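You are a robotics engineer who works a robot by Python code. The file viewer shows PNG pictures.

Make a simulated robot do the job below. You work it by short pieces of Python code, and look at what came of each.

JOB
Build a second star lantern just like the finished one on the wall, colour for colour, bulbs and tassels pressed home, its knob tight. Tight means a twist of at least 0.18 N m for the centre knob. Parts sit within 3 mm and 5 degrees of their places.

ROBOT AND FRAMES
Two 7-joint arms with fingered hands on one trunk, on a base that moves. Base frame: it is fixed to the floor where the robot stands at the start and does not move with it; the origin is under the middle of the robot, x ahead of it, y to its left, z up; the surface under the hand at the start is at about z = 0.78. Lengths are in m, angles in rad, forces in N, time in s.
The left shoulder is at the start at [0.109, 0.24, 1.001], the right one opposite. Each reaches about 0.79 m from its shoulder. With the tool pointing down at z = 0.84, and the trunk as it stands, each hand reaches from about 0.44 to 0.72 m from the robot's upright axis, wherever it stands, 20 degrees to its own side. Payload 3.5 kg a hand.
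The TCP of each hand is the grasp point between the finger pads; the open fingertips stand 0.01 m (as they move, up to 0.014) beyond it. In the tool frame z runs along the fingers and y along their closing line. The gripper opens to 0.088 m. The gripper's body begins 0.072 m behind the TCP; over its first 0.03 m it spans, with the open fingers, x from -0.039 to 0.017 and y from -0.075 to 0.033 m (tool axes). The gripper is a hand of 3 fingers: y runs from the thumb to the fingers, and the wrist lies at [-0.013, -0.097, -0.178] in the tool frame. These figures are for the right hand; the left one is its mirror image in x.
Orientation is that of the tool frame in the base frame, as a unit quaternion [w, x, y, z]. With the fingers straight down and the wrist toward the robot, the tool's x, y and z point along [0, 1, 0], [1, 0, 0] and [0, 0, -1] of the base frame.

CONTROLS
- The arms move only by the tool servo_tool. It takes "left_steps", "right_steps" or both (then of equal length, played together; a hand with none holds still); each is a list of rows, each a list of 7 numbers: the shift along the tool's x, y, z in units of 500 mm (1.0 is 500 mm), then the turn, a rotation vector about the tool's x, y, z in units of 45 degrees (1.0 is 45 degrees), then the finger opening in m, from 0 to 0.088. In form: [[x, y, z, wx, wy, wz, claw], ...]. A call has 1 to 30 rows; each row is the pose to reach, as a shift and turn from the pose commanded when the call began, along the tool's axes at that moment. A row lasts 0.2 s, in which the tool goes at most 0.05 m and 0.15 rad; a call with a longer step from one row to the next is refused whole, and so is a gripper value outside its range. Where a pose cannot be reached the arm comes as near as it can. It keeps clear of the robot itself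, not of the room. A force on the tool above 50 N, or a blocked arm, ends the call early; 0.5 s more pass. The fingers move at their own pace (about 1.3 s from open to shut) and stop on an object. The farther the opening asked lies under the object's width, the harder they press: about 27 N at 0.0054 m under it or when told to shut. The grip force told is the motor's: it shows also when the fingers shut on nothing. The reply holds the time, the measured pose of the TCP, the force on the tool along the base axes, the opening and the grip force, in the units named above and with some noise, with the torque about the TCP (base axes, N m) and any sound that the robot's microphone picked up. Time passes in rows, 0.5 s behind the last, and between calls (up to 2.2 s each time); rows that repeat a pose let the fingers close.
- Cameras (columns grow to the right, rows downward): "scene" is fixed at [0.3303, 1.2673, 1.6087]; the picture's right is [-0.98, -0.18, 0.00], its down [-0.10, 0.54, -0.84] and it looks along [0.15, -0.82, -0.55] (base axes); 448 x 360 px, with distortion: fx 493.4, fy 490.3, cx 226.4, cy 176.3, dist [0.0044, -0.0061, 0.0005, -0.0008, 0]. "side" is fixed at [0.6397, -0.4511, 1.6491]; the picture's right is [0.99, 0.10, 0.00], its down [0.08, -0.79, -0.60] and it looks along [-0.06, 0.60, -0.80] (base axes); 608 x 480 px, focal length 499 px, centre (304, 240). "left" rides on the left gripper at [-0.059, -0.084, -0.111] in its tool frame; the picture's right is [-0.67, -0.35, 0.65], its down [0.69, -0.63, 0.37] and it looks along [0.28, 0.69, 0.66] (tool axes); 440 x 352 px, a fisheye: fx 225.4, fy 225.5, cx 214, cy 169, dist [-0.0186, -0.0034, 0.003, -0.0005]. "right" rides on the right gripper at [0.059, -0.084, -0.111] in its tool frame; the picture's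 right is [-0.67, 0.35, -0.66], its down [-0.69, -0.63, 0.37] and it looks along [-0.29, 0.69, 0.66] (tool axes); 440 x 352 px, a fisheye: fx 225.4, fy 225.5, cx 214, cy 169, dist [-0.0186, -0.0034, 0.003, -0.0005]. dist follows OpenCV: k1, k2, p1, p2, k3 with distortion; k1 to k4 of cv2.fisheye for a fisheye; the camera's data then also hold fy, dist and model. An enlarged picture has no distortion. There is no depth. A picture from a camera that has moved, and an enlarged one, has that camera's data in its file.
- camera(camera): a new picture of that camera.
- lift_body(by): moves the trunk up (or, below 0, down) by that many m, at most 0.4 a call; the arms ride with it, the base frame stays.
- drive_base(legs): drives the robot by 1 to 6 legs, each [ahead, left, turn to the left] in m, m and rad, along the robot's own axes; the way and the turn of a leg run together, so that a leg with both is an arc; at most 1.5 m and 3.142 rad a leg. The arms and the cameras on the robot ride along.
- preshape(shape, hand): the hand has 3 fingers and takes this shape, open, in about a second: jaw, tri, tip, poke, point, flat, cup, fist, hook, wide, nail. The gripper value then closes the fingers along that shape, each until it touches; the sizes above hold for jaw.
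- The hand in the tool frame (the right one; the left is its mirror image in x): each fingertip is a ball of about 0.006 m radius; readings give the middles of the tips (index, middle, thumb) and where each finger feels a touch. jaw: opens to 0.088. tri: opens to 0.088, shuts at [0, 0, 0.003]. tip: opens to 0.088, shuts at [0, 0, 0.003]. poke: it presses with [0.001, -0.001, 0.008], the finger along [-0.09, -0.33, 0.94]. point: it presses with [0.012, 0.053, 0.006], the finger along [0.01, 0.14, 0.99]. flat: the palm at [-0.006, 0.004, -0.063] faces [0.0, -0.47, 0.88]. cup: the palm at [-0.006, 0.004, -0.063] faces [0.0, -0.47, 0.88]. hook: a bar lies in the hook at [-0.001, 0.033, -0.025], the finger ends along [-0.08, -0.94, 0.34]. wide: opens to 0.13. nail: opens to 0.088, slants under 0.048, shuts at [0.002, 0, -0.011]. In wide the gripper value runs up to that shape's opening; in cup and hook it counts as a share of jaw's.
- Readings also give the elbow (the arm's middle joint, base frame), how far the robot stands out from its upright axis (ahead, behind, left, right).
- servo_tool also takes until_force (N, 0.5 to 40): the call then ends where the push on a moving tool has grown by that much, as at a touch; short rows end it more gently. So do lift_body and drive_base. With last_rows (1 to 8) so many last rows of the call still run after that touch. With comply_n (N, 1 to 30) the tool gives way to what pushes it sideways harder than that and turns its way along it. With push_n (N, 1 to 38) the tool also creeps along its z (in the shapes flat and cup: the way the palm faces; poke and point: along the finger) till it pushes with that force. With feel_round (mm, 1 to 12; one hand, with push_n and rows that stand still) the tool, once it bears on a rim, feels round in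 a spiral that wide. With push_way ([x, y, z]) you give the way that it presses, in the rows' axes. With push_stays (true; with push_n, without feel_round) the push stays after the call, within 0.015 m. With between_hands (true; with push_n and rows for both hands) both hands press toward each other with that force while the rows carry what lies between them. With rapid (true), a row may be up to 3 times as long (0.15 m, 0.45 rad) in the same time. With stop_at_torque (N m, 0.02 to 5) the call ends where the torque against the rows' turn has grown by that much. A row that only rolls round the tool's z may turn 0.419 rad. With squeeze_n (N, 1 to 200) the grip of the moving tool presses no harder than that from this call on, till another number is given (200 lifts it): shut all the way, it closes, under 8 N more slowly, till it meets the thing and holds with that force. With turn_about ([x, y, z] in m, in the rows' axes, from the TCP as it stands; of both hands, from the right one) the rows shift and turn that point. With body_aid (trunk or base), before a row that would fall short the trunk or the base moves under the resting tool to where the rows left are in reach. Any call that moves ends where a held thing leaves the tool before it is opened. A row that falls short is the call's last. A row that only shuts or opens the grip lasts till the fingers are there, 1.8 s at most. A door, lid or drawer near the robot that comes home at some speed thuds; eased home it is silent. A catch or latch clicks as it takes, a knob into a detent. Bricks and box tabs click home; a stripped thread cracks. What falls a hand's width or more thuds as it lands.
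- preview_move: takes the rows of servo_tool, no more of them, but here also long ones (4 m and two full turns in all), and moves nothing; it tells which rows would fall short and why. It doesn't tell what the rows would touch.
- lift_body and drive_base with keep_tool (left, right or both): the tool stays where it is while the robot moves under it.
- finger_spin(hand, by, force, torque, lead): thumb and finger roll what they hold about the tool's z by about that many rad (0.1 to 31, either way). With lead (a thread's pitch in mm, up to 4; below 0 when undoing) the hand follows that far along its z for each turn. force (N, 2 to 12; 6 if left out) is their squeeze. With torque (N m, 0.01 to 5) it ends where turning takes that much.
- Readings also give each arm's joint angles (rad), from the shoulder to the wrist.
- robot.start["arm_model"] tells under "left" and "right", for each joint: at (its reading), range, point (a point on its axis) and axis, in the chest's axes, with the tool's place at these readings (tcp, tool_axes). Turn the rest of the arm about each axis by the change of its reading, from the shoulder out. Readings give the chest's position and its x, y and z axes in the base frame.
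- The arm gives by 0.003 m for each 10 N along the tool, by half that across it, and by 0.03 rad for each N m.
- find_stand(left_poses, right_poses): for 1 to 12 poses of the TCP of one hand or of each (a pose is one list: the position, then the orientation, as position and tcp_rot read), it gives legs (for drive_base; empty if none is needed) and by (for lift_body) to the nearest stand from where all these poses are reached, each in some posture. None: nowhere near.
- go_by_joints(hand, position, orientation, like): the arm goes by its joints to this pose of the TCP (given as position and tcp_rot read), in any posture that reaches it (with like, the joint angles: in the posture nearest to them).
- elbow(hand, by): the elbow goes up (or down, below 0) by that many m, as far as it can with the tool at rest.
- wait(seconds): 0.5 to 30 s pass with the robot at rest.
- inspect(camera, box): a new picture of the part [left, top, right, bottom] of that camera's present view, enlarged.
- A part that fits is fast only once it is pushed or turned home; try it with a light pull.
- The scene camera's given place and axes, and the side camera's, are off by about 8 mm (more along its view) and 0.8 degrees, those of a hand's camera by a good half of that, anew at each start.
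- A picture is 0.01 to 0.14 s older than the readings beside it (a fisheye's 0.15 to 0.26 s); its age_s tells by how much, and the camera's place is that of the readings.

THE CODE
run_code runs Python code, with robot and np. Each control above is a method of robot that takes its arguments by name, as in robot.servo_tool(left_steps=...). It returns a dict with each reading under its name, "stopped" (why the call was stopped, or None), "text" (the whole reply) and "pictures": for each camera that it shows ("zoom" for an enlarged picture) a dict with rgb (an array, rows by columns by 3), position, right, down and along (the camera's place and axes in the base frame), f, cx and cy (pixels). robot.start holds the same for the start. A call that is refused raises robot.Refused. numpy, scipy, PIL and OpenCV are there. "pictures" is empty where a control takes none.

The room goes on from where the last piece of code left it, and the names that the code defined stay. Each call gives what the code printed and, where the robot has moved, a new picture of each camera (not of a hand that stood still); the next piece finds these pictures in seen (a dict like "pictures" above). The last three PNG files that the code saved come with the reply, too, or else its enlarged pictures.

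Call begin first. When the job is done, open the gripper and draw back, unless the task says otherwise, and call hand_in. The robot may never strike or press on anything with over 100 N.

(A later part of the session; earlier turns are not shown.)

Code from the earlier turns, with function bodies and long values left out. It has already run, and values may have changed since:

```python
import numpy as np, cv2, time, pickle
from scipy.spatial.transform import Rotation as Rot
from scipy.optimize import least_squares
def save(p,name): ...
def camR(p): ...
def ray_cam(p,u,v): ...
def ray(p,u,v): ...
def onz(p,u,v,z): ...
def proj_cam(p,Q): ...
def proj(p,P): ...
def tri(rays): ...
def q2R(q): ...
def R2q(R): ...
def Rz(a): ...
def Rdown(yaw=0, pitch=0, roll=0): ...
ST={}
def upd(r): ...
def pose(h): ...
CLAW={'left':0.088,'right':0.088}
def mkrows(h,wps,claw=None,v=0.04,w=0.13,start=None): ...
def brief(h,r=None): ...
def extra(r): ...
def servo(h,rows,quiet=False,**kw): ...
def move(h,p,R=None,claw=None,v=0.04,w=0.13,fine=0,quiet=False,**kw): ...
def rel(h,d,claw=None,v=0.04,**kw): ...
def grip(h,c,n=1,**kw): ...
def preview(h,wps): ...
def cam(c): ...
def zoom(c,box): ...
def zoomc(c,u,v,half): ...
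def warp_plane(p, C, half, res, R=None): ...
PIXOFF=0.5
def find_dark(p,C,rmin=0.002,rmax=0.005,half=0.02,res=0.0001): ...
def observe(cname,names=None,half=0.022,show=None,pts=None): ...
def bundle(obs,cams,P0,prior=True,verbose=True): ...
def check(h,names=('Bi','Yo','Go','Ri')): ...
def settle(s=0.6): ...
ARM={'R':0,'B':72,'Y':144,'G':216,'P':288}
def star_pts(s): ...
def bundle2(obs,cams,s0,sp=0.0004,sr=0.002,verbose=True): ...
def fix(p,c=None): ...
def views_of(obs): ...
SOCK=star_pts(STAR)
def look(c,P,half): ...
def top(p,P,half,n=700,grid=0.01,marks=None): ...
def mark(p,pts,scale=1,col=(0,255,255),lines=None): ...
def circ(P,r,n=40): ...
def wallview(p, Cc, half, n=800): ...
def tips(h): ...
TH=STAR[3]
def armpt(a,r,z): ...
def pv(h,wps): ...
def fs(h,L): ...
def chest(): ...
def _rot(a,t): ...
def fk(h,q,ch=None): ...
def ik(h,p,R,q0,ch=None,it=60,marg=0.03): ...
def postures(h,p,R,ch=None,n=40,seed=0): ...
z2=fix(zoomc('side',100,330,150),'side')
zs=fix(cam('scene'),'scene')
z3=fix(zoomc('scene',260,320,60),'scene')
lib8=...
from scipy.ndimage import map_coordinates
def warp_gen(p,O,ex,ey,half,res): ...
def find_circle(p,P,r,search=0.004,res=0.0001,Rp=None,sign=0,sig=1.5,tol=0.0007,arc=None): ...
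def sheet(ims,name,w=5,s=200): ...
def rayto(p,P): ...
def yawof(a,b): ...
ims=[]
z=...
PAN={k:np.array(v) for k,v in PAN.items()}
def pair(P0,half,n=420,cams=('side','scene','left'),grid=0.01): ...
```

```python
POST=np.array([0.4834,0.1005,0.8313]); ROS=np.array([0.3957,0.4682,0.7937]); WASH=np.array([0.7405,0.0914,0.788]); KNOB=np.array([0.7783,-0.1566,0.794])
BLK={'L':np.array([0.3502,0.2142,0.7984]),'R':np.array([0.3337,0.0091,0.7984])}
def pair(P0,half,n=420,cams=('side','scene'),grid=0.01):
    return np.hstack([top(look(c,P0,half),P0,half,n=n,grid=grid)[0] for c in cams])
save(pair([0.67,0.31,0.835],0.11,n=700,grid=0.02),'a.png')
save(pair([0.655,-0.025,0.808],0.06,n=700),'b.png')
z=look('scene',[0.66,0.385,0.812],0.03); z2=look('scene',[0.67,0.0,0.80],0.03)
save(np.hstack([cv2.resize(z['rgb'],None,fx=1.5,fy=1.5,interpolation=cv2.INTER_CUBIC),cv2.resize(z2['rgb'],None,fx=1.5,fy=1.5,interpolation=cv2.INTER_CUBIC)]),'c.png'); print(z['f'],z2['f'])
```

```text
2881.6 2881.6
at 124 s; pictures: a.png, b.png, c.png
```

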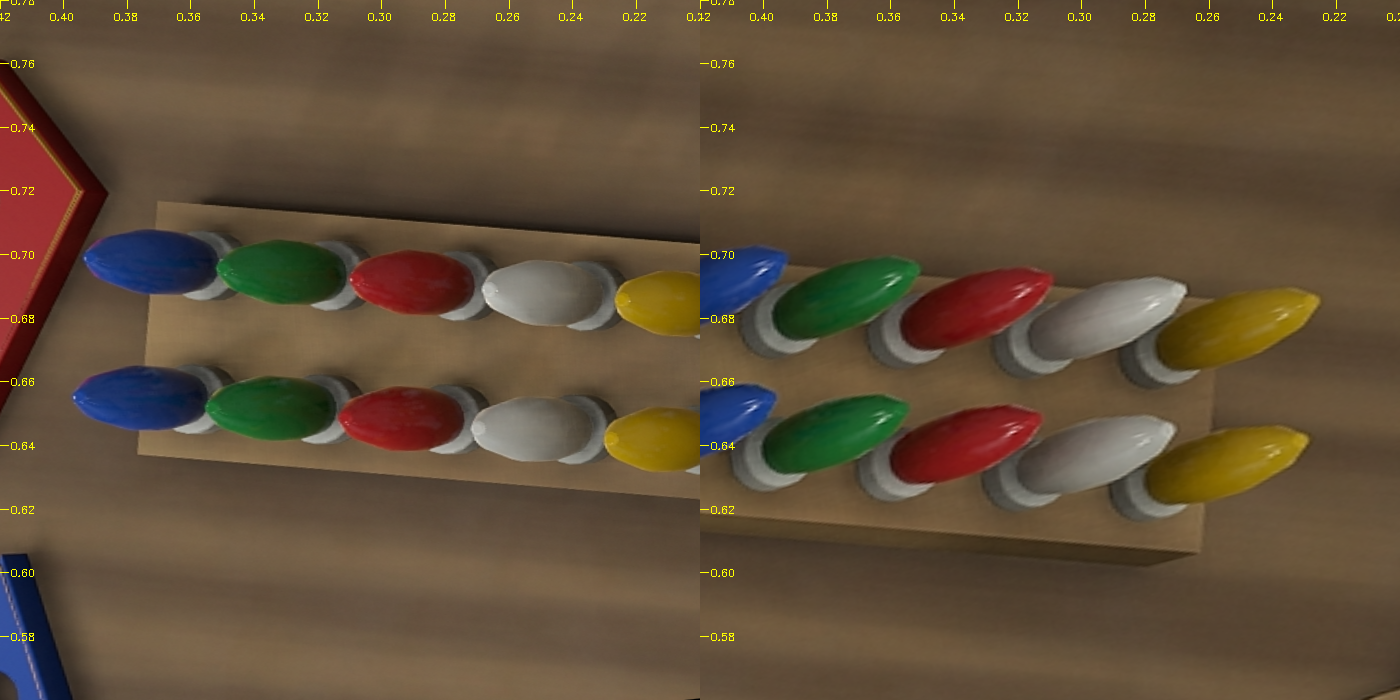

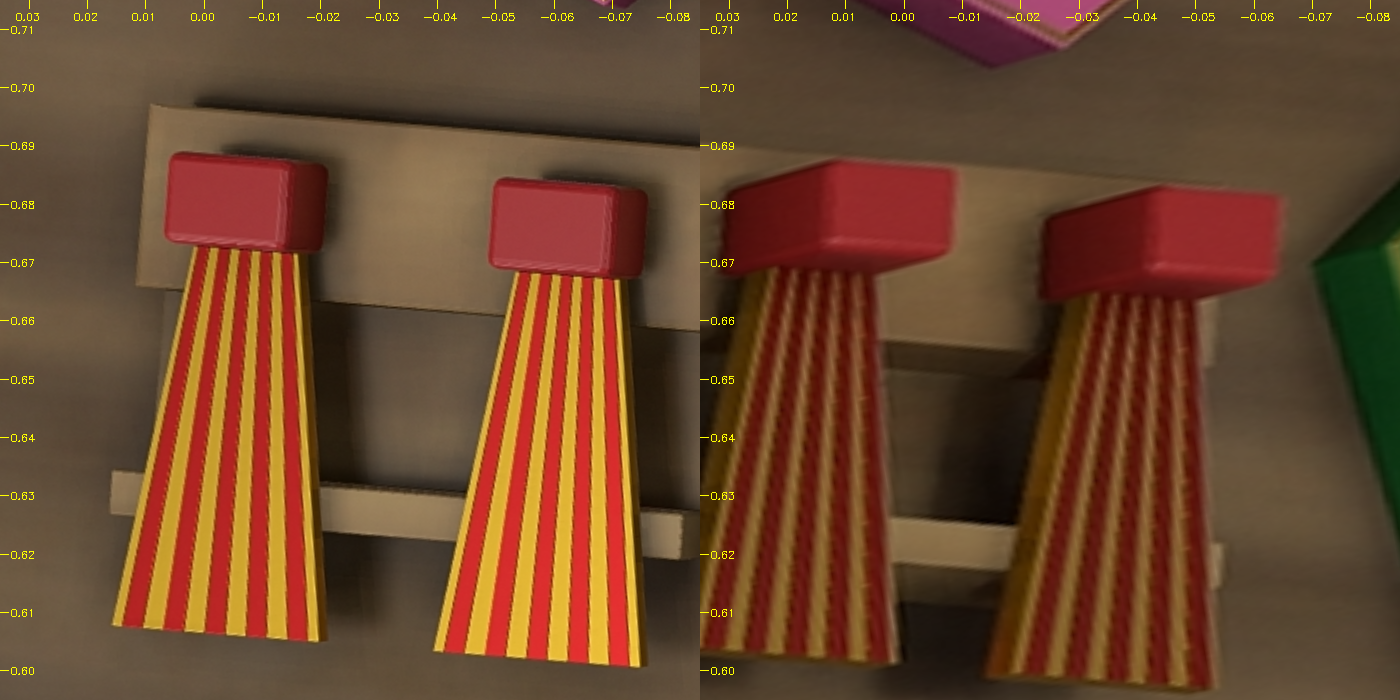

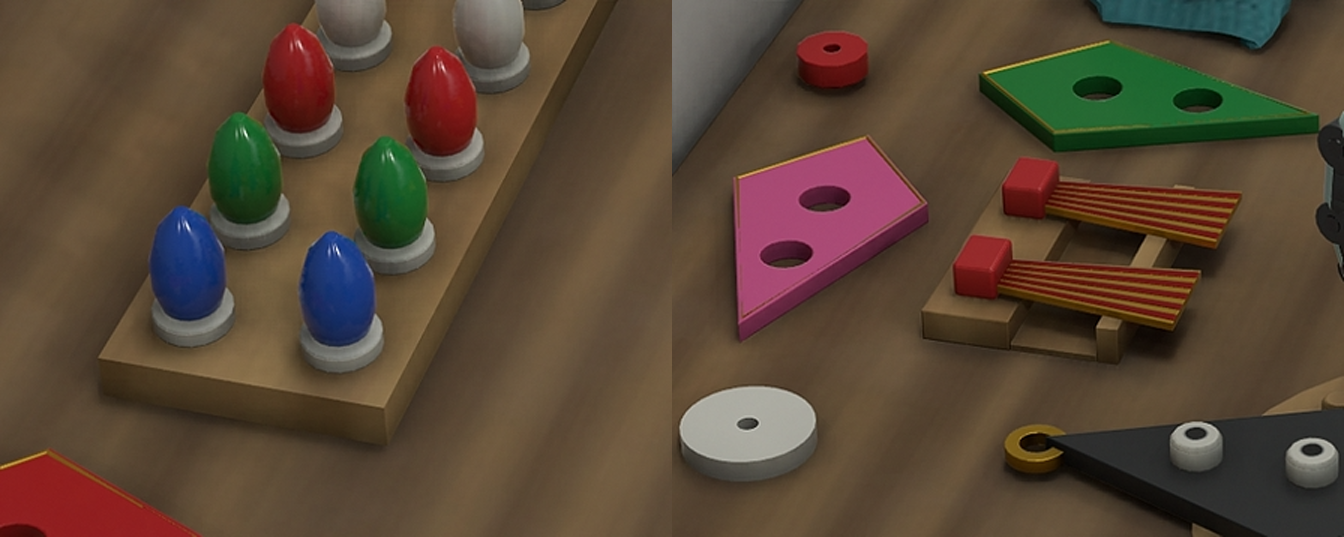

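```python
lib9=r'''
def pvrows(h,wps):
    rows=mkrows(h,wps)
    if len(rows)>30:
        idx=np.unique(np.round(np.linspace(0,len(rows)-1,30)).astype(int)); rows=[rows[i] for i in idx]
    return robot.preview_move(**{h+'_steps':rows})['text'].split('\n')[0]
def go(h,p,R=None,claw=None,v=0.035,w=0.12,fine=0,quiet=False,**kw):
    if R is None: R=pose(h)[1]
    t=pvrows(h,[(p,R)])
    if 'every row is in reach' not in t: raise RuntimeError(t)
    r=move(h,p,R,claw,v,w,fine=fine,quiet=quiet,**kw)
    if r['stopped'] and not kw: raise RuntimeError('stopped '+str(r['stopped']))
    return r
def touch(h,dz,f=2.5,step=0.002,**kw):
    p,R=pose(h); n=int(np.ceil(abs(dz)/step)); assert n<=30
    return servo(h,mkrows(h,[(p+np.array([0,0,-dz]),R)],v=step+1e-9),until_force=f,**kw)
def hold(h,n=4,**kw):
    return servo(h,[[0,0,0,0,0,0,CLAW[h]]]*n,**kw)
def mf(h,s=1.0):
    r=settle(s); return np.array(r[h+'_mean force'])
'''
exec(lib9); open('lib9.py','w').write(lib9)
def pangrasp(k,s=0.014):
    a,b=PAN[k]; d=(b-a)/np.linalg.norm(b-a); return a+d*s, yawof(a,b)
g,ay=pangrasp('Y'); print(g,ay)
Rg=Rdown(ay+90-360)
go('left',[g[0],g[1],0.86],Rg,claw=0.078)
go('left',[g[0],g[1],0.805],Rg,fine=2); settle()
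print(ST['left_fingertips'],ST['left_joint angles'])
z=look('left',g,0.06); save(mark(z,list(tips('left'))+list(PAN['Y']),1.5),'a.png')
z=look('scene',g,0.06); save(mark(z,list(tips('left'))+list(PAN['Y']),1.5),'b.png')
```

```text
[0.4552 0.336  0.788 ] 175.55737301350578
left p [0.454  0.3359 0.8596] yaw -94.4 z [-0.    -0.004 -1.   ] F [-0.1, -0.1, -0.3] T [0.01, 0.0, 0.01] w 0.076 g 0.1 stop: None
   | left joints allow a turn about the tool's z of: [0.175, -2.967]
left p [0.455  0.3355 0.8059] yaw -94.0 z [ 0.002 -0.004 -1.   ] F [0.5, 0.3, 0.3] T [0.03, 0.01, 0.01] w 0.076 g 0.0 stop: None
   | left joints allow a turn about the tool's z of: [0.524, -2.618]
[[-0.0054, 0.0448, 0.003], [0.0093, 0.0449, 0.0039], [0.0, -0.0452, 0.0021]] [0.548, 1.229, 0.017, 1.815, 2.545, -1.986, -0.489]
at 132 s; pictures: scene, left, side, a.png, b.png
```

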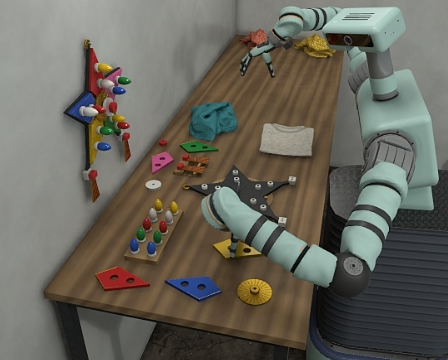

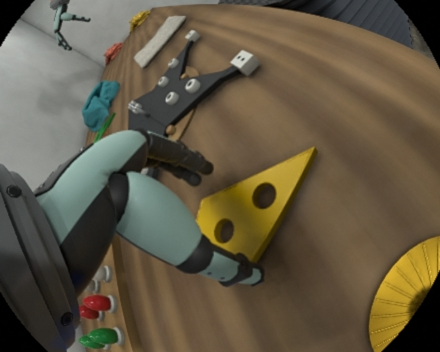

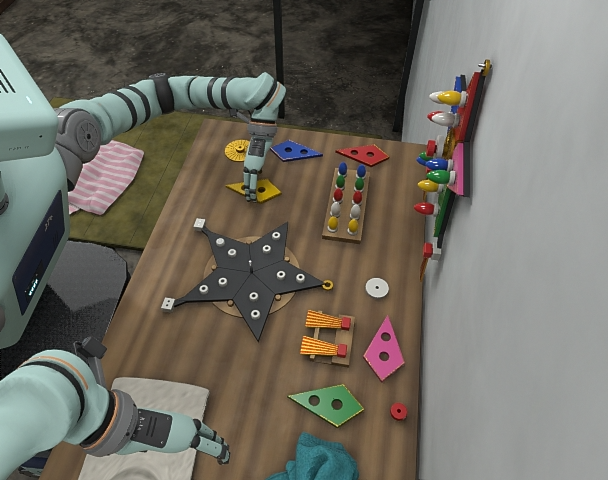

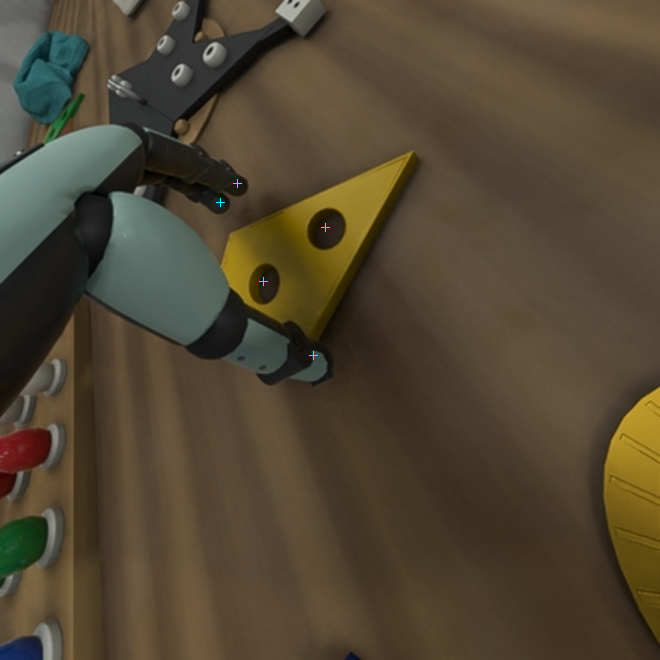

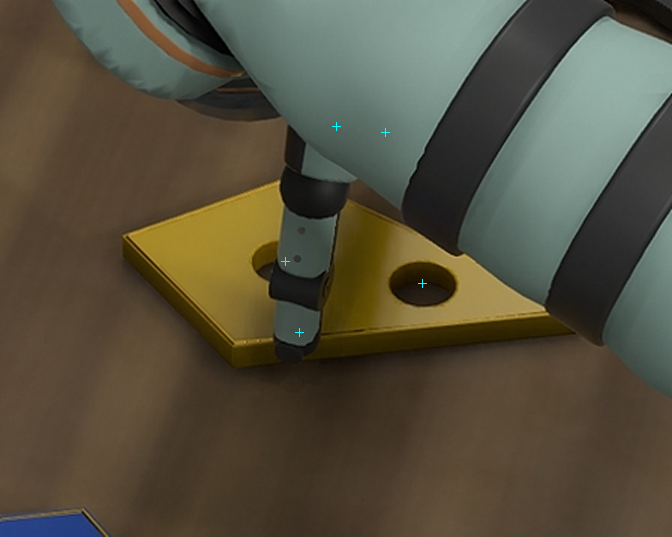

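```python
print(ST['left_elbow'])
r=touch('left',0.02,f=2.5); print(mf('left'),pose('left')[0],tips('left'))
```

```text
[0.2047, 0.5087, 0.9094]
left p [0.4537 0.3345 0.7899] yaw -94.2 z [ 0.002 -0.002 -1.   ] F [-0.4, 0.1, 0.5] T [-0.04, 0.02, 0.02] w 0.0759 g 0.0 stop: stopped in row 10 (left hand): the force on the tool changed by as much as was asked; the commanded pose now lies on the row's line, as far along as the tool got
   | left_touch: [-, [0.0069, 0.0474, 0.0097], -]
   | left joints allow a turn about the tool's z of: [0.698, -2.618]
   | stopped in row 10 (left hand): the force on the tool changed by as much as was asked; the commanded pose now lies on the row's line, as far along as the tool got
[-0.1  -0.04  0.79] [0.4537 0.3345 0.7898] [[0.445  0.2902 0.787 ]
 [0.4597 0.289  0.7861]
 [0.457  0.3796 0.7875]]
at 136 s; pictures: scene, left, side
```

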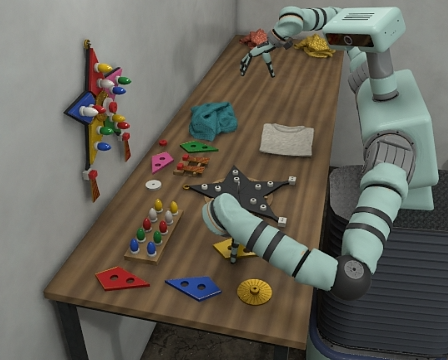

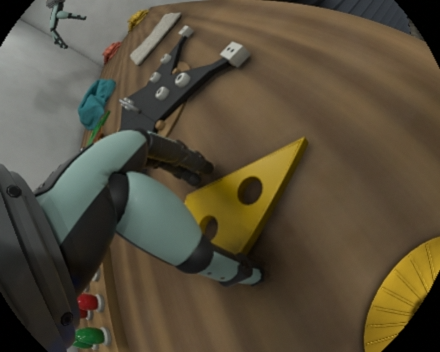

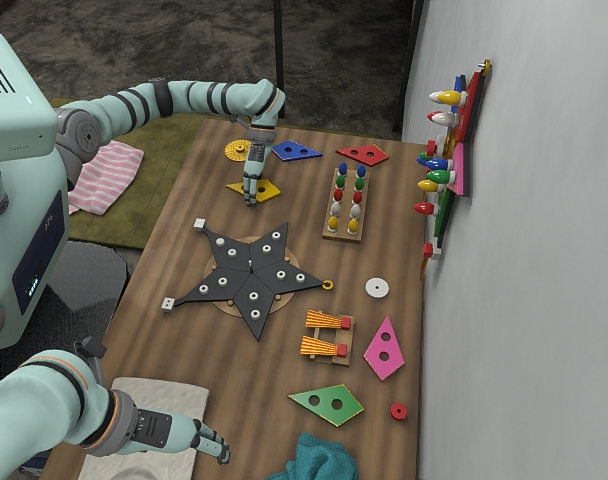

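```python
grip('left',0.04,squeeze_n=7); hold('left',4); print(ST['left_fingertips'],tips('left'))
settle()
z=look('left',g,0.05); save(mark(z,list(tips('left'))+list(PAN['Y']),1.5),'a.png')
z=look('side',g,0.06); save(mark(z,list(tips('left'))+list(PAN['Y']),1.5),'b.png')
```

```text
left p [0.4536 0.3343 0.7902] yaw -94.2 z [ 0.002 -0.004 -1.   ] F [0.2, -0.6, 1.8] T [-0.06, -0.01, 0.0] w 0.0547 g 7.6 stop: None
   | left_mean force: [-0.03, 0.19, 1.52]
   | left_touch: [[-0.0042, 0.0283, 0.0036], [0.0094, 0.0341, 0.006], [0.0016, -0.0282, 0.0028]]
   | right_mean force: [0.18, -0.09, -0.01]
   | left joints allow a turn about the tool's z of: [0.698, -2.618]
left p [0.4536 0.3342 0.7902] yaw -94.2 z [ 0.002 -0.004 -1.   ] F [0.3, -1.8, 2.6] T [-0.06, 0.01, 0.01] w 0.0547 g 7.0 stop: None
   | left_mean force: [-0.36, -0.55, 1.86]
   | left_touch: [[-0.0044, 0.0283, 0.0035], [0.0092, 0.0347, 0.0061], [0.0013, -0.0291, 0.0031]]
   | right_mean force: [0.01, 0.15, 0.25]
   | left joints allow a turn about the tool's z of: [0.698, -2.618]
[[-0.0053, 0.0314, 0.0036], [0.0087, 0.0353, 0.0028], [0.0007, -0.0329, 0.0034]] [[0.446  0.3033 0.7867]
 [0.4597 0.2983 0.7876]
 [0.4567 0.3669 0.7867]]
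at 138 s; pictures: scene, left, side, a.png, b.png
```

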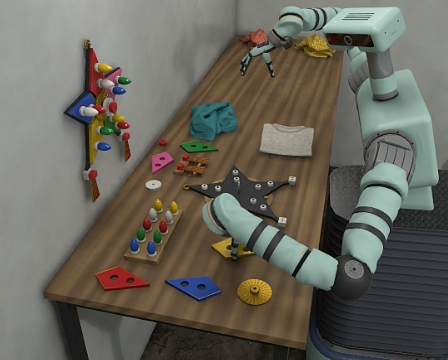

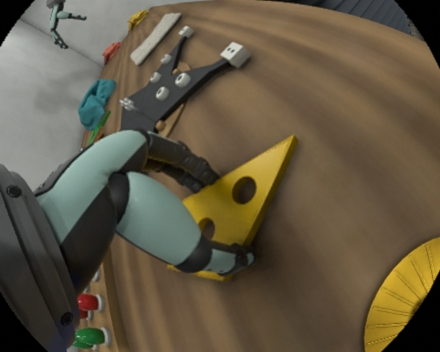

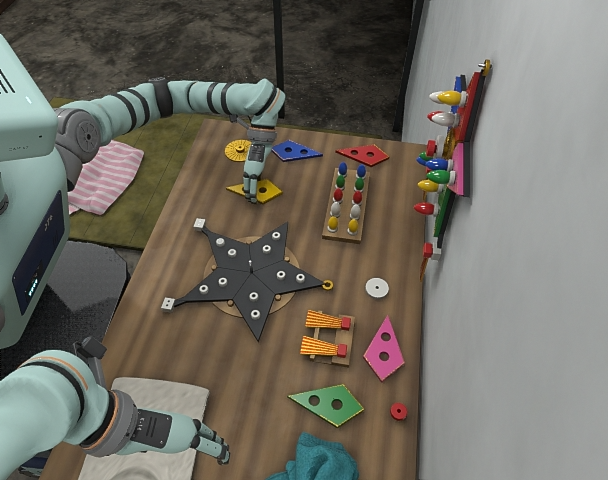

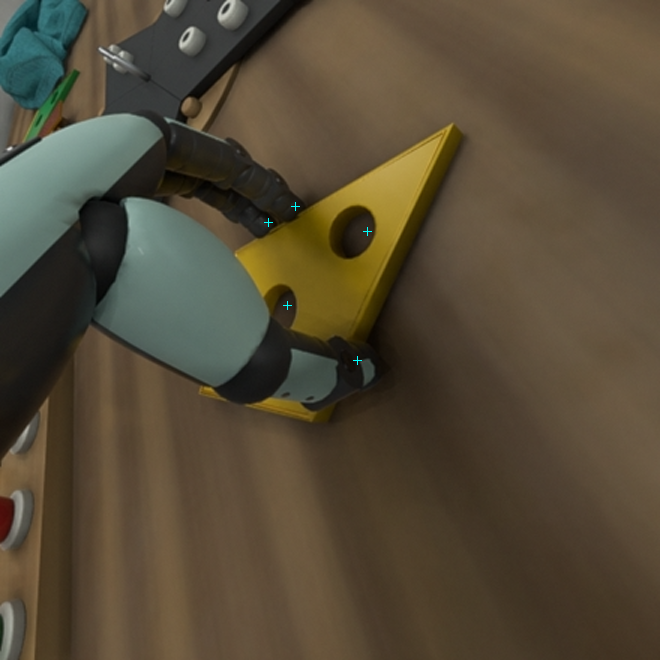

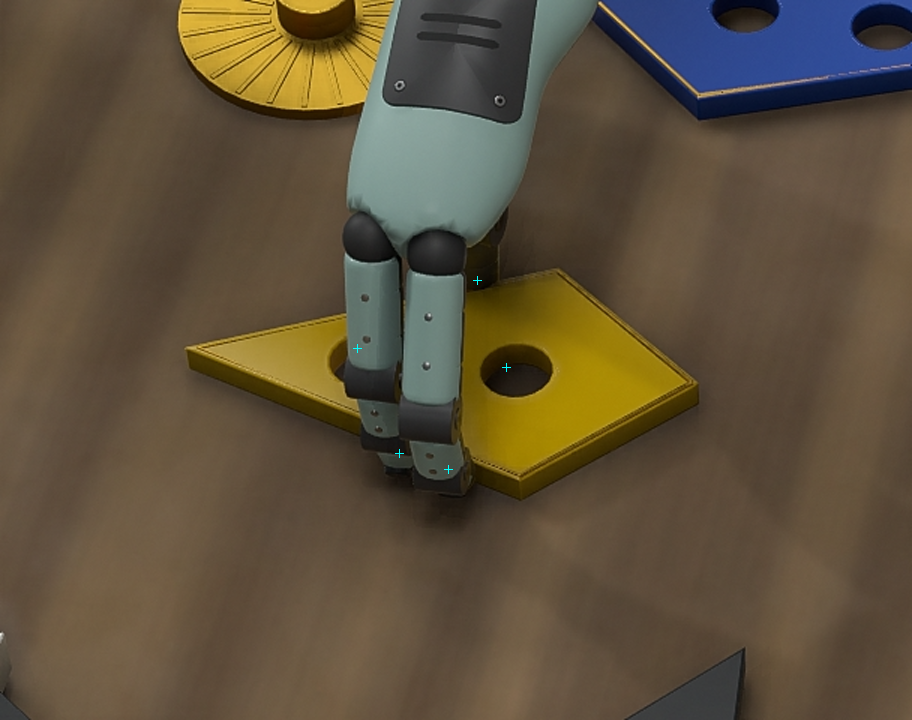

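```python
lib10=r'''
def T_(p,R): T=np.eye(4); T[:3,:3]=R; T[:3,3]=p; return T
def Th(h): return T_(*pose(h))
def seg(a,b,step=0.002,trim=0.001):
    a=np.array(a,float); b=np.array(b,float); L=np.linalg.norm(b-a); d=(b-a)/L
    s=np.linspace(trim,L-trim,max(2,int(L/step))); return np.c_[a+s[:,None]*d,np.tile(d,(len(s),1))]
def arc(c,r,n=48,a0=0,a1=360):
    a=np.radians(np.linspace(a0,a1,n,endpoint=False)); return np.c_[c[0]+r*np.cos(a),c[1]+r*np.sin(a),c[2]+0*a,-np.sin(a),np.cos(a),0*a]
PC=np.array([[-0.048,0],[-0.0058,-0.0382],[0.088,0],[-0.0058,0.0382]])
def panel_edges(o):
    E=[arc([0,0,0],0.00945),arc([0.04,0,0],0.00945)]
    for i in range(4):
        a,b=PC[i],PC[(i+1)%4]; n=np.array([b[1]-a[1],a[0]-b[0]]); n=n/np.linalg.norm(n)
        if n@(o[:2]-a)>0.1*abs(o[2]): E+=[seg([*a,-0.008],[*b,-0.008]),seg([*a,0],[*b,0])]
        elif n@(o[:2]-a)<0: E.append(seg([*a,0],[*b,0]))
    return np.vstack(E)
def fit_edges(pics,edges,T0,ranges=(0.004,0.002,0.001,0.0005,0.0004),dof=(0,1,2,3,4,5),prior=(0.1,0.1,0.1,0.005,0.005,0.005),gmin=0.05,verbose=True,mask=None):
    T=T0.copy(); dof=list(dof)
    F=[cv2.GaussianBlur(np.sqrt(p['rgb'].astype(np.float32)+4),(0,0),0.9) for p in pics]
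    def app(x,Tb):
        y=np.zeros(6); y[dof]=x; Tn=Tb.copy(); Tn[:3,:3]=Rot.from_rotvec(y[:3]).as_matrix()@Tb[:3,:3]; Tn[:3,3]+=y[3:]; return Tn
    x=np.zeros(len(dof))
    for rg in ranges:
        M=[]
        for p,f in zip(pics,F):
            o=T[:3,:3].T@(p['position']-T[:3,3]); E=edges(o); P=E[:,:3]@T[:3,:3].T+T[:3,3]; D=E[:,3:]@T[:3,:3].T
            uv=proj(p,P); t=proj(p,P+D*1e-4)-uv; t/=np.linalg.norm(t,axis=1)[:,None]; n=np.c_[-t[:,1],t[:,0]]
            ppm=p['f']/np.mean((P-p['position'])@np.array(p['along'])); k=max(rg*ppm,1.5)
            d=np.arange(-k-1,k+1.01,0.25); H,W=f.shape[:2]
            prof=0
            for s_ in(-1.5,0,1.5):
                U=uv[:,None,:]+d[None,:,None]*n[:,None,:]+s_*t[:,None,:]-PIXOFF
                prof=prof+cv2.remap(f,U[...,0].astype(np.float32),U[...,1].astype(np.float32),cv2.INTER_CUBIC,borderMode=cv2.BORDER_REPLICATE)/3
            g=np.linalg.norm(prof[:,4:]-prof[:,:-4],axis=2); dd=d[2:-2]
            j=(g*np.exp(-0.5*(dd/(1.2*k))**2)).argmax(1); gm=g[np.arange(len(j)),j]
            ok=(j>1)&(j<len(dd)-2)&(gm>gmin)&(uv[:,0]>3)&(uv[:,0]<W-3)&(uv[:,1]>3)&(uv[:,1]<H-3)
            if mask is not None: ok&=mask(p,P,uv)
            M.append((p,E[ok,:3],(uv+dd[j][:,None]*n)[ok],n[ok],np.minimum(gm[ok]/0.4,1),ppm,len(E)))
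        sc=max(rg/4,0.00012)
        def res(x,raw=False):
            Tn=app(x,T0); r=[((proj(p,E@Tn[:3,:3].T+Tn[:3,3])-q)*n).sum(1)/ppm*(1 if raw else w/sc) if len(E) else np.zeros(0) for p,E,q,n,w,ppm,_ in M]
            return r if raw else np.concatenate(r+[x/np.array(prior)[dof]])
        x=least_squares(res,x,loss='cauchy',x_scale=np.array(prior)[dof]).x; T=app(x,T0)
    rr=res(x,True); Q=[float(np.sum(np.abs(r)<0.0002)/m[6]) for r,m in zip(rr,M)]
    if verbose: print('  fit inliers',np.round(Q,2),descr(T))
    return T,Q
def descr(T): return 'p %s yaw %.2f tilt(x,y of z-axis deg) %s'%(T[:3,3].round(4),np.degrees(np.arctan2(T[1,0],T[0,0])),np.degrees(T[:2,2]).round(2))
def overlay(p,edges,T,scale=1.5):
    im=cv2.resize(p['rgb'],None,fx=scale,fy=scale,interpolation=cv2.INTER_CUBIC)
    E=edges(T[:3,:3].T@(p['position']-T[:3,3])); uv=proj(p,E[:,:3]@T[:3,:3].T+T[:3,3])*scale-0.5
    for u,v in uv: cv2.circle(im,(int(round(u*16)),int(round(v*16))),14,(0,255,255),-1,cv2.LINE_AA,4)
    return im
def hcat(ims,H=600): return np.hstack([cv2.resize(i,(int(i.shape[1]*H/i.shape[0]),H),interpolation=cv2.INTER_AREA if i.shape[0]>H else cv2.INTER_CUBIC) for i in ims])
def panelT(a,b): return T_(a,Rz(yawof(a,b)))
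def see_panel(T,cams,name='a.png',ranges=(0.005,0.003,0.002,0.001,0.0005,0.0004),**kw):
    c=T[:3,3]+0.02*T[:3,0]; pics=[look(k,c,0.055 if k in('left','right') else 0.07) for k in cams]
    Tn,Q=fit_edges(pics,panel_edges,T,ranges=ranges,**kw)
    if name: save(hcat([overlay(p,panel_edges,Tn) for p in pics]),name)
    return Tn,pics
'''
exec(lib10); open('lib10.py','w').write(lib10)
T0=panelT(*PAN['Y']); T0[:3,3]+=[0.003,0,0]
T1,pics=see_panel(T0,['left','side'],'a.png')
G=np.linalg.inv(Th('left'))@T1
rel('left',[0,0,0.03],v=0.006); settle()
T2,pics=see_panel(Th('left')@G,['left','side'],'b.png')
for p in pics: fit_edges([p],panel_edges,T2)
print(descr(Th('left')@G))
```

```text
fit inliers [0.47 0.6 ] p [0.4725 0.3336 0.7885] yaw -179.86 tilt(x,y of z-axis deg) [-0.05 -0.53]
left p [0.4547 0.3354 0.8187] yaw -94.2 z [ 0.002 -0.002 -1.   ] F [0.2, 0.2, -0.7] T [-0.01, 0.0, 0.01] w 0.0556 g 7.1 stop: None
   | left_touch: [[-0.0036, 0.0274, 0.0034], [0.0113, 0.0325, 0.004], [0.0022, -0.028, 0.0024]]
   | left joints allow a turn about the tool's z of: [0.524, -2.618]
  fit inliers [0.65 0.65] p [0.4729 0.3349 0.8165] yaw 179.63 tilt(x,y of z-axis deg) [ 1.26 -0.27]
  fit inliers [0.64] p [0.4731 0.3345 0.8159] yaw 179.53 tilt(x,y of z-axis deg) [ 1.46 -0.49]
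  fit inliers [0.68] p [0.4709 0.3415 0.8093] yaw -179.99 tilt(x,y of z-axis deg) [1.96 0.24]
p [0.4736 0.3348 0.8168] yaw -179.86 tilt(x,y of z-axis deg) [ 0.06 -0.64]
at 140 s; pictures: scene, left, side, a.png, b.png
```

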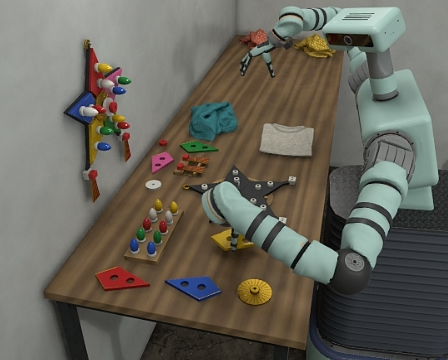

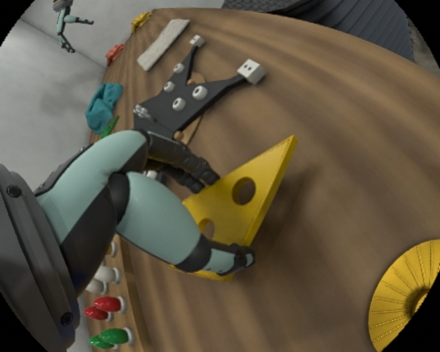

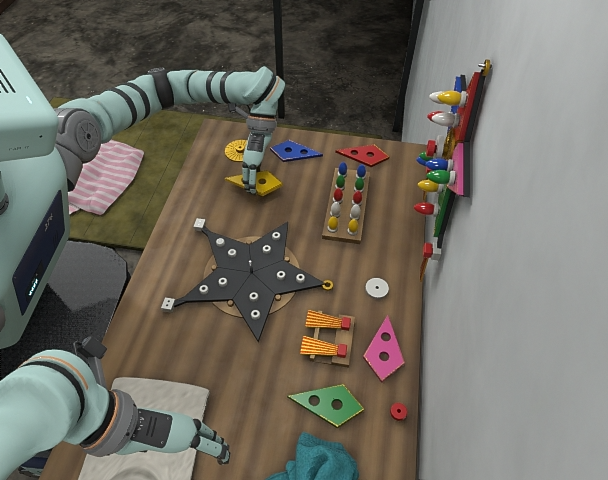

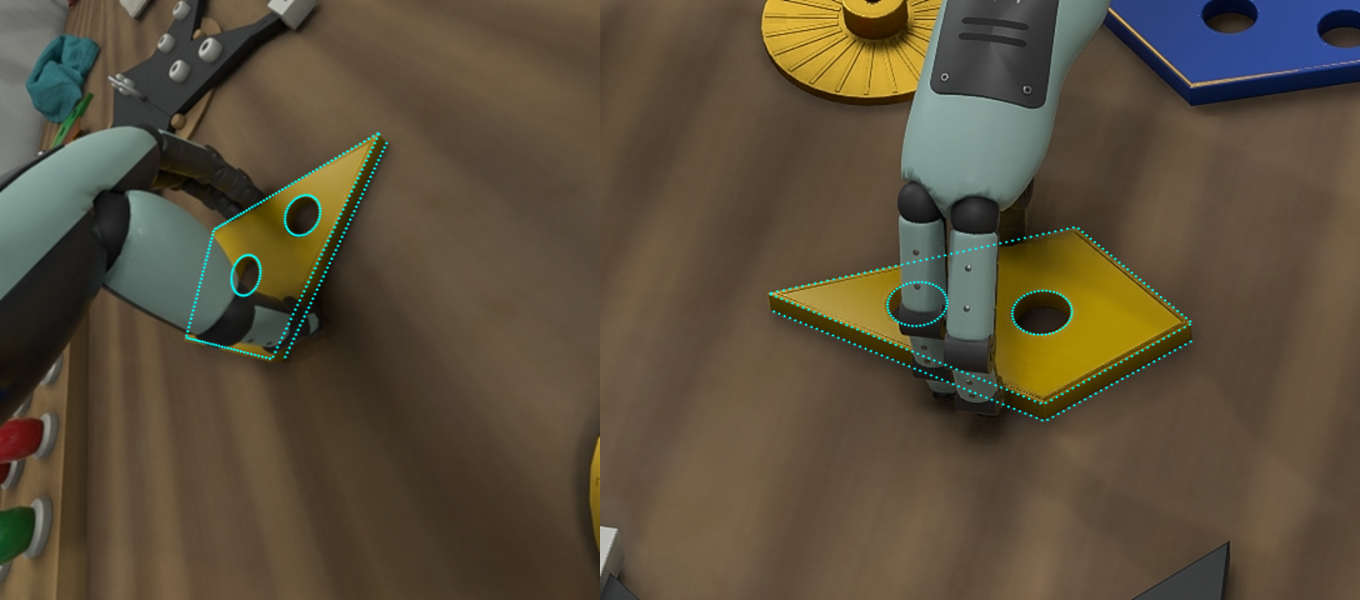

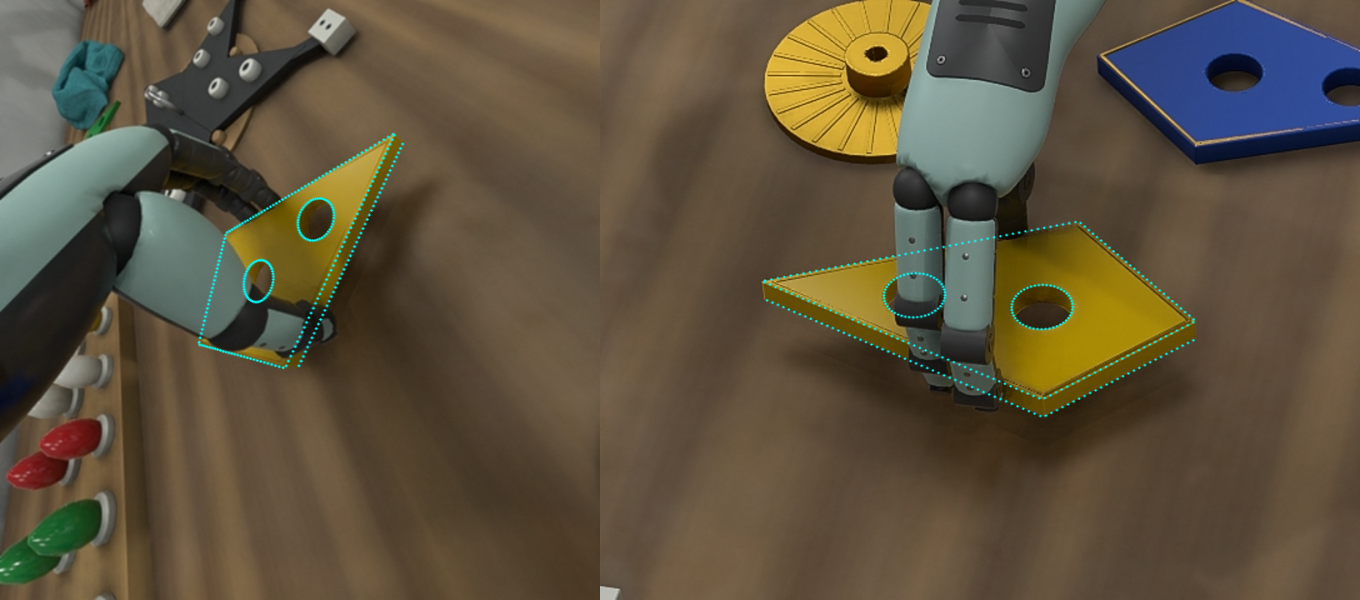

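```python
def target(a,z): return T_(armpt(a,0.062,z),Rz(TH+ARM[a]))
def goT(h,Tobj,G,**kw):
    T=Tobj@np.linalg.inv(G); return go(h,T[:3,3],T[:3,:3],**kw)
def perr(T,a):
    e1=(T[:3,3]-SOCK[a+'i'])*1000; e2=(T[:3,3]+0.04*T[:3,0]-SOCK[a+'o'])*1000
    print('  hole errors mm: inner',e1.round(2),'outer',e2.round(2)); return e1,e2
G=np.linalg.inv(Th('left'))@T2
rel('left',[0,0,0.025],v=0.015,quiet=True)
goT('left',target('Y',0.842),G,v=0.02,w=0.08)
goT('left',target('Y',0.818),G,v=0.01); settle()
T3,pics=see_panel(Th('left')@G,['left','side','scene'],'a.png'); perr(T3,'Y'); print(ST['left_elbow'],ST['left_joint angles'])
```

```text
left p [0.4248 0.1537 0.8423] yaw -134.2 z [ 0.014 -0.019 -1.   ] F [0.1, -0.1, 0.5] T [-0.01, 0.01, 0.02] w 0.0535 g 6.9 stop: None
   | left_touch: [[-0.0034, 0.027, 0.0042], [0.0097, 0.0313, 0.0031], [0.0022, -0.0286, 0.0027]]
   | left joints allow a turn about the tool's z of: [0.349, -1.571]
left p [0.4198 0.1527 0.8198] yaw -134.8 z [ 0.012 -0.018 -1.   ] F [0.1, 0.5, -0.9] T [0.0, 0.0, 0.0] w 0.0549 g 6.7 stop: None
   | left_touch: [[-0.0038, 0.0272, 0.0046], [0.0104, 0.0325, 0.0026], [0.0014, -0.0278, 0.0032]]
   | left joints allow a turn about the tool's z of: [0.524, -1.571]
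  fit inliers [0.47 0.6  0.14] p [0.4349 0.1392 0.8172] yaw 139.09 tilt(x,y of z-axis deg) [-0.71  0.15]
  hole errors mm: inner [-1.39 -1.56 15.42] outer [-1.25 -1.36 14.97]
[0.3293, 0.4305, 0.8959] [1.075, 0.949, -0.513, 1.977, 2.658, -2.147, -0.421]
at 146 s; pictures: scene, left, side
```

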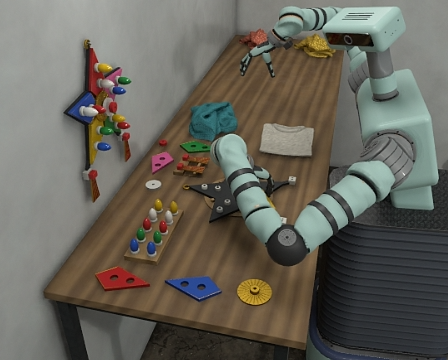

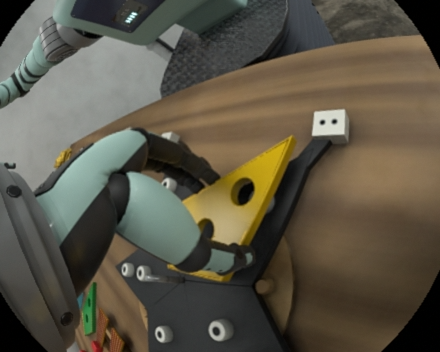

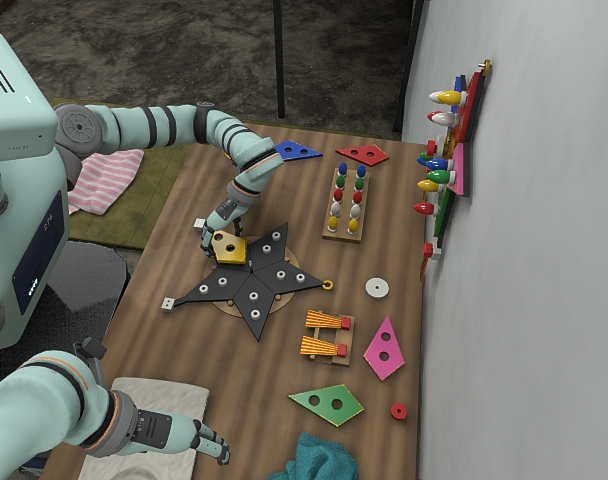

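```python
def hcat(ims,H=600,Wmax=1400):
    w=sum(i.shape[1]/i.shape[0] for i in ims); H=int(min(H,Wmax/w))
    return np.hstack([cv2.resize(i,(int(i.shape[1]*H/i.shape[0]),H),interpolation=cv2.INTER_AREA if i.shape[0]>H else cv2.INTER_CUBIC) for i in ims])
def nudge(h,Tnow,Tgoal,gain=1.0,rot=True,**kw):
    # relative move of the hand that takes the object from Tnow to Tgoal
    p,R=pose(h); rv=Rot.from_matrix(Tgoal[:3,:3]@Tnow[:3,:3].T).as_rotvec()*gain*(1 if rot else 0); dR=Rot.from_rotvec(rv).as_matrix()
    pn=Tnow[:3,3]+(Tgoal[:3,3]-Tnow[:3,3])*gain+dR@(p-Tnow[:3,3])
    return servo(h,mkrows(h,[(pn,dR@R)],v=0.005,w=0.04),quiet=True,**kw)
T=T3
for i in range(3):
    G=np.linalg.inv(Th('left'))@T
    nudge('left',T,target('Y',0.8125)); settle()
    T,pics=see_panel(Th('left')@G,['left','side'],'a.png',ranges=(0.003,0.002,0.001,0.0005,0.0004)); e1,e2=perr(T,'Y'); brief('left')
    if max(np.linalg.norm(e1[:2]),np.linalg.norm(e2[:2]))<0.7: break
```

```text
fit inliers [0.61 0.61] p [0.4361 0.1418 0.8138] yaw 140.25 tilt(x,y of z-axis deg) [-0.84  1.02]
  hole errors mm: inner [-0.17  1.03 11.98] outer [-0.55  0.61 11.07]
left p [0.4231 0.1544 0.8159] yaw -134.3 z [ 0.001 -0.018 -1.   ] F [-1.0, -0.5, -0.6] T [0.03, -0.03, 0.01] w 0.053 g 7.0 stop: None
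  fit inliers [0.64 0.51] p [0.4366 0.1399 0.8123] yaw 139.57 tilt(x,y of z-axis deg) [ 0.02 -0.05]
  hole errors mm: inner [ 0.28 -0.83 10.55] outer [ 0.2  -0.87 10.58]
left p [0.4217 0.1531 0.8162] yaw -135.2 z [-0.018  0.003 -1.   ] F [0.2, 0.7, -0.4] T [0.02, 0.01, -0.06] w 0.053 g 7.5 stop: None
  fit inliers [0.63 0.5 ] p [0.436  0.142  0.8112] yaw 139.54 tilt(x,y of z-axis deg) [0.24 0.18]
  hole errors mm: inner [-0.27  1.24  9.42] outer [-0.34  1.21  9.46]
left p [0.4224 0.1548 0.8147] yaw -135.2 z [-0.021  0.002 -1.   ] F [-0.2, 0.0, -0.6] T [-0.02, -0.02, -0.02] w 0.053 g 6.9 stop: None
at 150 s; pictures: scene, left, side, a.png
```

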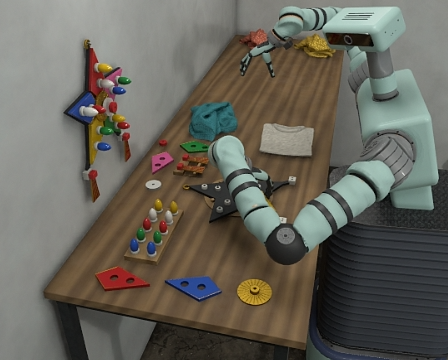

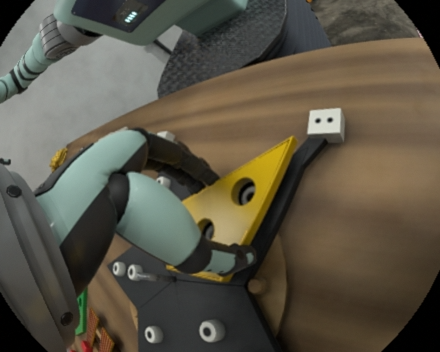

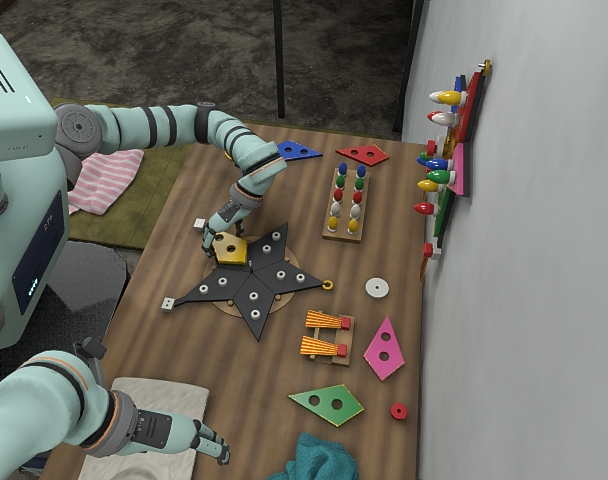

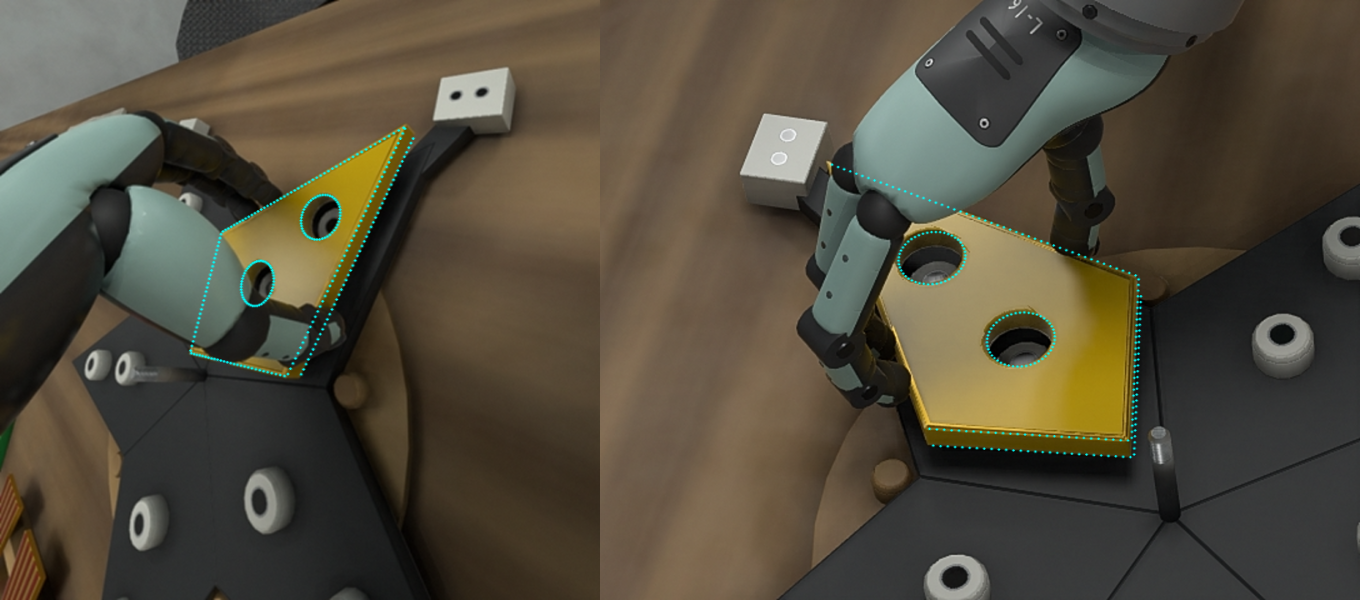

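```python
G=np.linalg.inv(Th('left'))@T
p,R=pose('left')
r=servo('left',mkrows('left',[(p+[0,-0.0005,-0.0015],R),(p+[0,-0.0005,-0.014],R)],v=0.0016),until_force=4)
print(mf('left'))
T,pics=see_panel(Th('left')@G,['left','side'],'a.png',ranges=(0.003,0.002,0.001,0.0005,0.0004)); e1,e2=perr(T,'Y')
```

```text
left p [0.4224 0.1546 0.8012] yaw -135.0 z [-0.019  0.001 -1.   ] F [0.5, -0.9, 2.4] T [-0.04, 0.02, 0.0] w 0.0529 g 7.3 stop: None
   | left_touch: [[-0.0038, 0.0274, 0.0034], [0.0107, 0.0322, 0.0057], [0.0023, -0.0292, 0.0029]]
   | left joints allow a turn about the tool's z of: [0.698, -1.745]
[ 0.17 -0.23  2.64]
  fit inliers [0.49 0.71] p [0.4357 0.1404 0.7985] yaw 139.20 tilt(x,y of z-axis deg) [-0.54  0.01]
  hole errors mm: inner [-0.61 -0.32 -3.26] outer [-0.52 -0.17 -3.55]
at 153 s; pictures: scene, left, side, a.png
```

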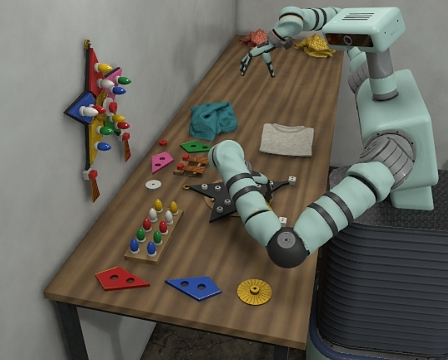

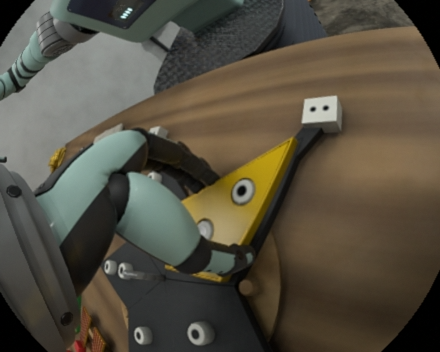

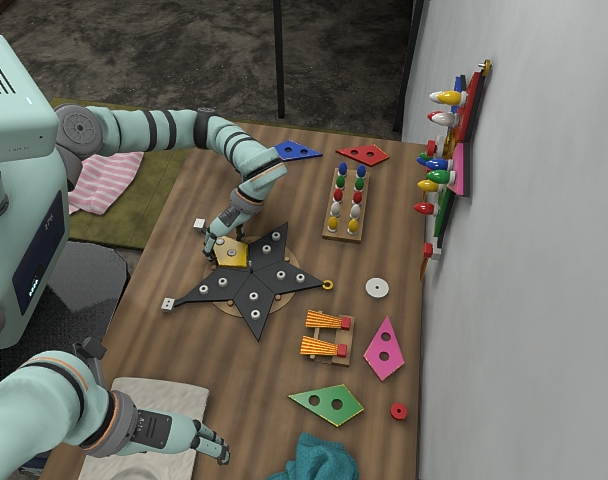

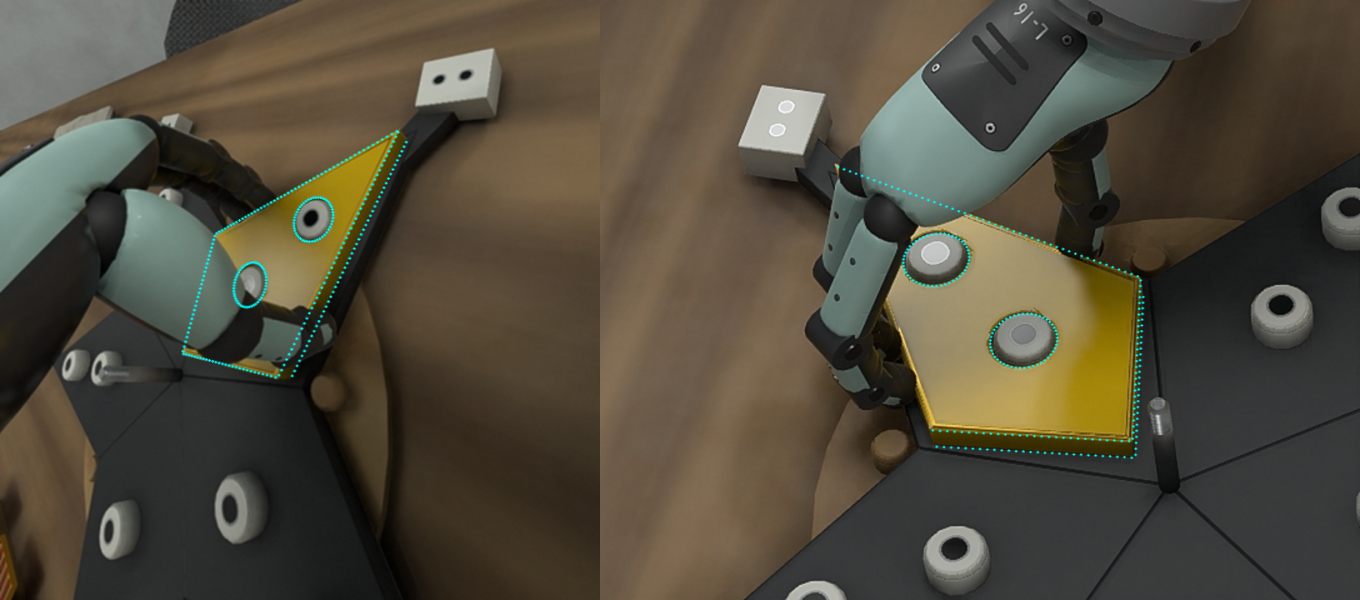

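```python
grip('left',0.072); rel('left',[0,0,0.02],v=0.008); rel('left',[0,0,0.06],v=0.03,quiet=True)
g,ay=pangrasp('B',0.012); Rg=Rdown(ay-90); print(g,ay)
go('left',[0.47,0.33,0.90],Rdown(-100),claw=0.078,quiet=True)
print(pvrows('left',[([g[0],g[1],0.86],Rg),([g[0],g[1],0.79],Rg),([g[0],g[1],0.85],Rg),(armpt('B',0.075,0.85),Rdown(-22.6)),(armpt('B',0.075,0.80),Rdown(-22.6))]))
go('left',[g[0],g[1],0.86],Rg); print(ST['left_elbow'],ST['left_joint angles'])
settle()
T,pics=see_panel(target('Y',0.7995),['side','scene'],'a.png',ranges=(0.002,0.001,0.0005,0.0004)); perr(T,'Y')
```

```text
left p [0.4219 0.1535 0.8014] yaw -135.2 z [-0.018  0.003 -1.   ] F [0.2, 0.1, -0.7] T [0.0, -0.01, 0.01] w 0.0715 g 0.1 stop: None
   | left_mean force: [0.08, -0.15, 1.24]
   | right_mean force: [-0.04, -0.06, 0.04]
   | left joints allow a turn about the tool's z of: [0.698, -1.745]
left p [0.4223 0.1529 0.822 ] yaw -135.2 z [-0.018  0.003 -1.   ] F [-0.3, -1.0, -0.3] T [-0.02, 0.0, 0.01] w 0.0716 g 0.0 stop: None
   | left joints allow a turn about the tool's z of: [0.349, -1.571]
[0.5282 0.4765 0.788 ] -4.727987818842153
left hand would fall short: row 3, 4 (row 3: joint 5 at its end (1 is at the shoulder); short by 0.011 m and 0.0 rad; another posture of the arm reaches the last pose; with body_aid the robot looks for a place from which the rows are in reach)
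Traceback (most recent call last):
  File "code33", line 6, in <module>
    go('left',[g[0],g[1],0.86],Rg); print(ST['left_elbow'],ST['left_joint angles'])
    ~~^^^^^^^^^^^^^^^^^^^^^^^^^^^^
RuntimeError: left hand would fall short: row 3, 4 (row 3: joint 5 at its end (1 is at the shoulder); short by 0.011 m and 0.0 rad; another posture of the arm reaches the last pose; with body_aid the robot looks for a place from which the rows are in reach)
at 158 s; pictures: scene, left, side
```

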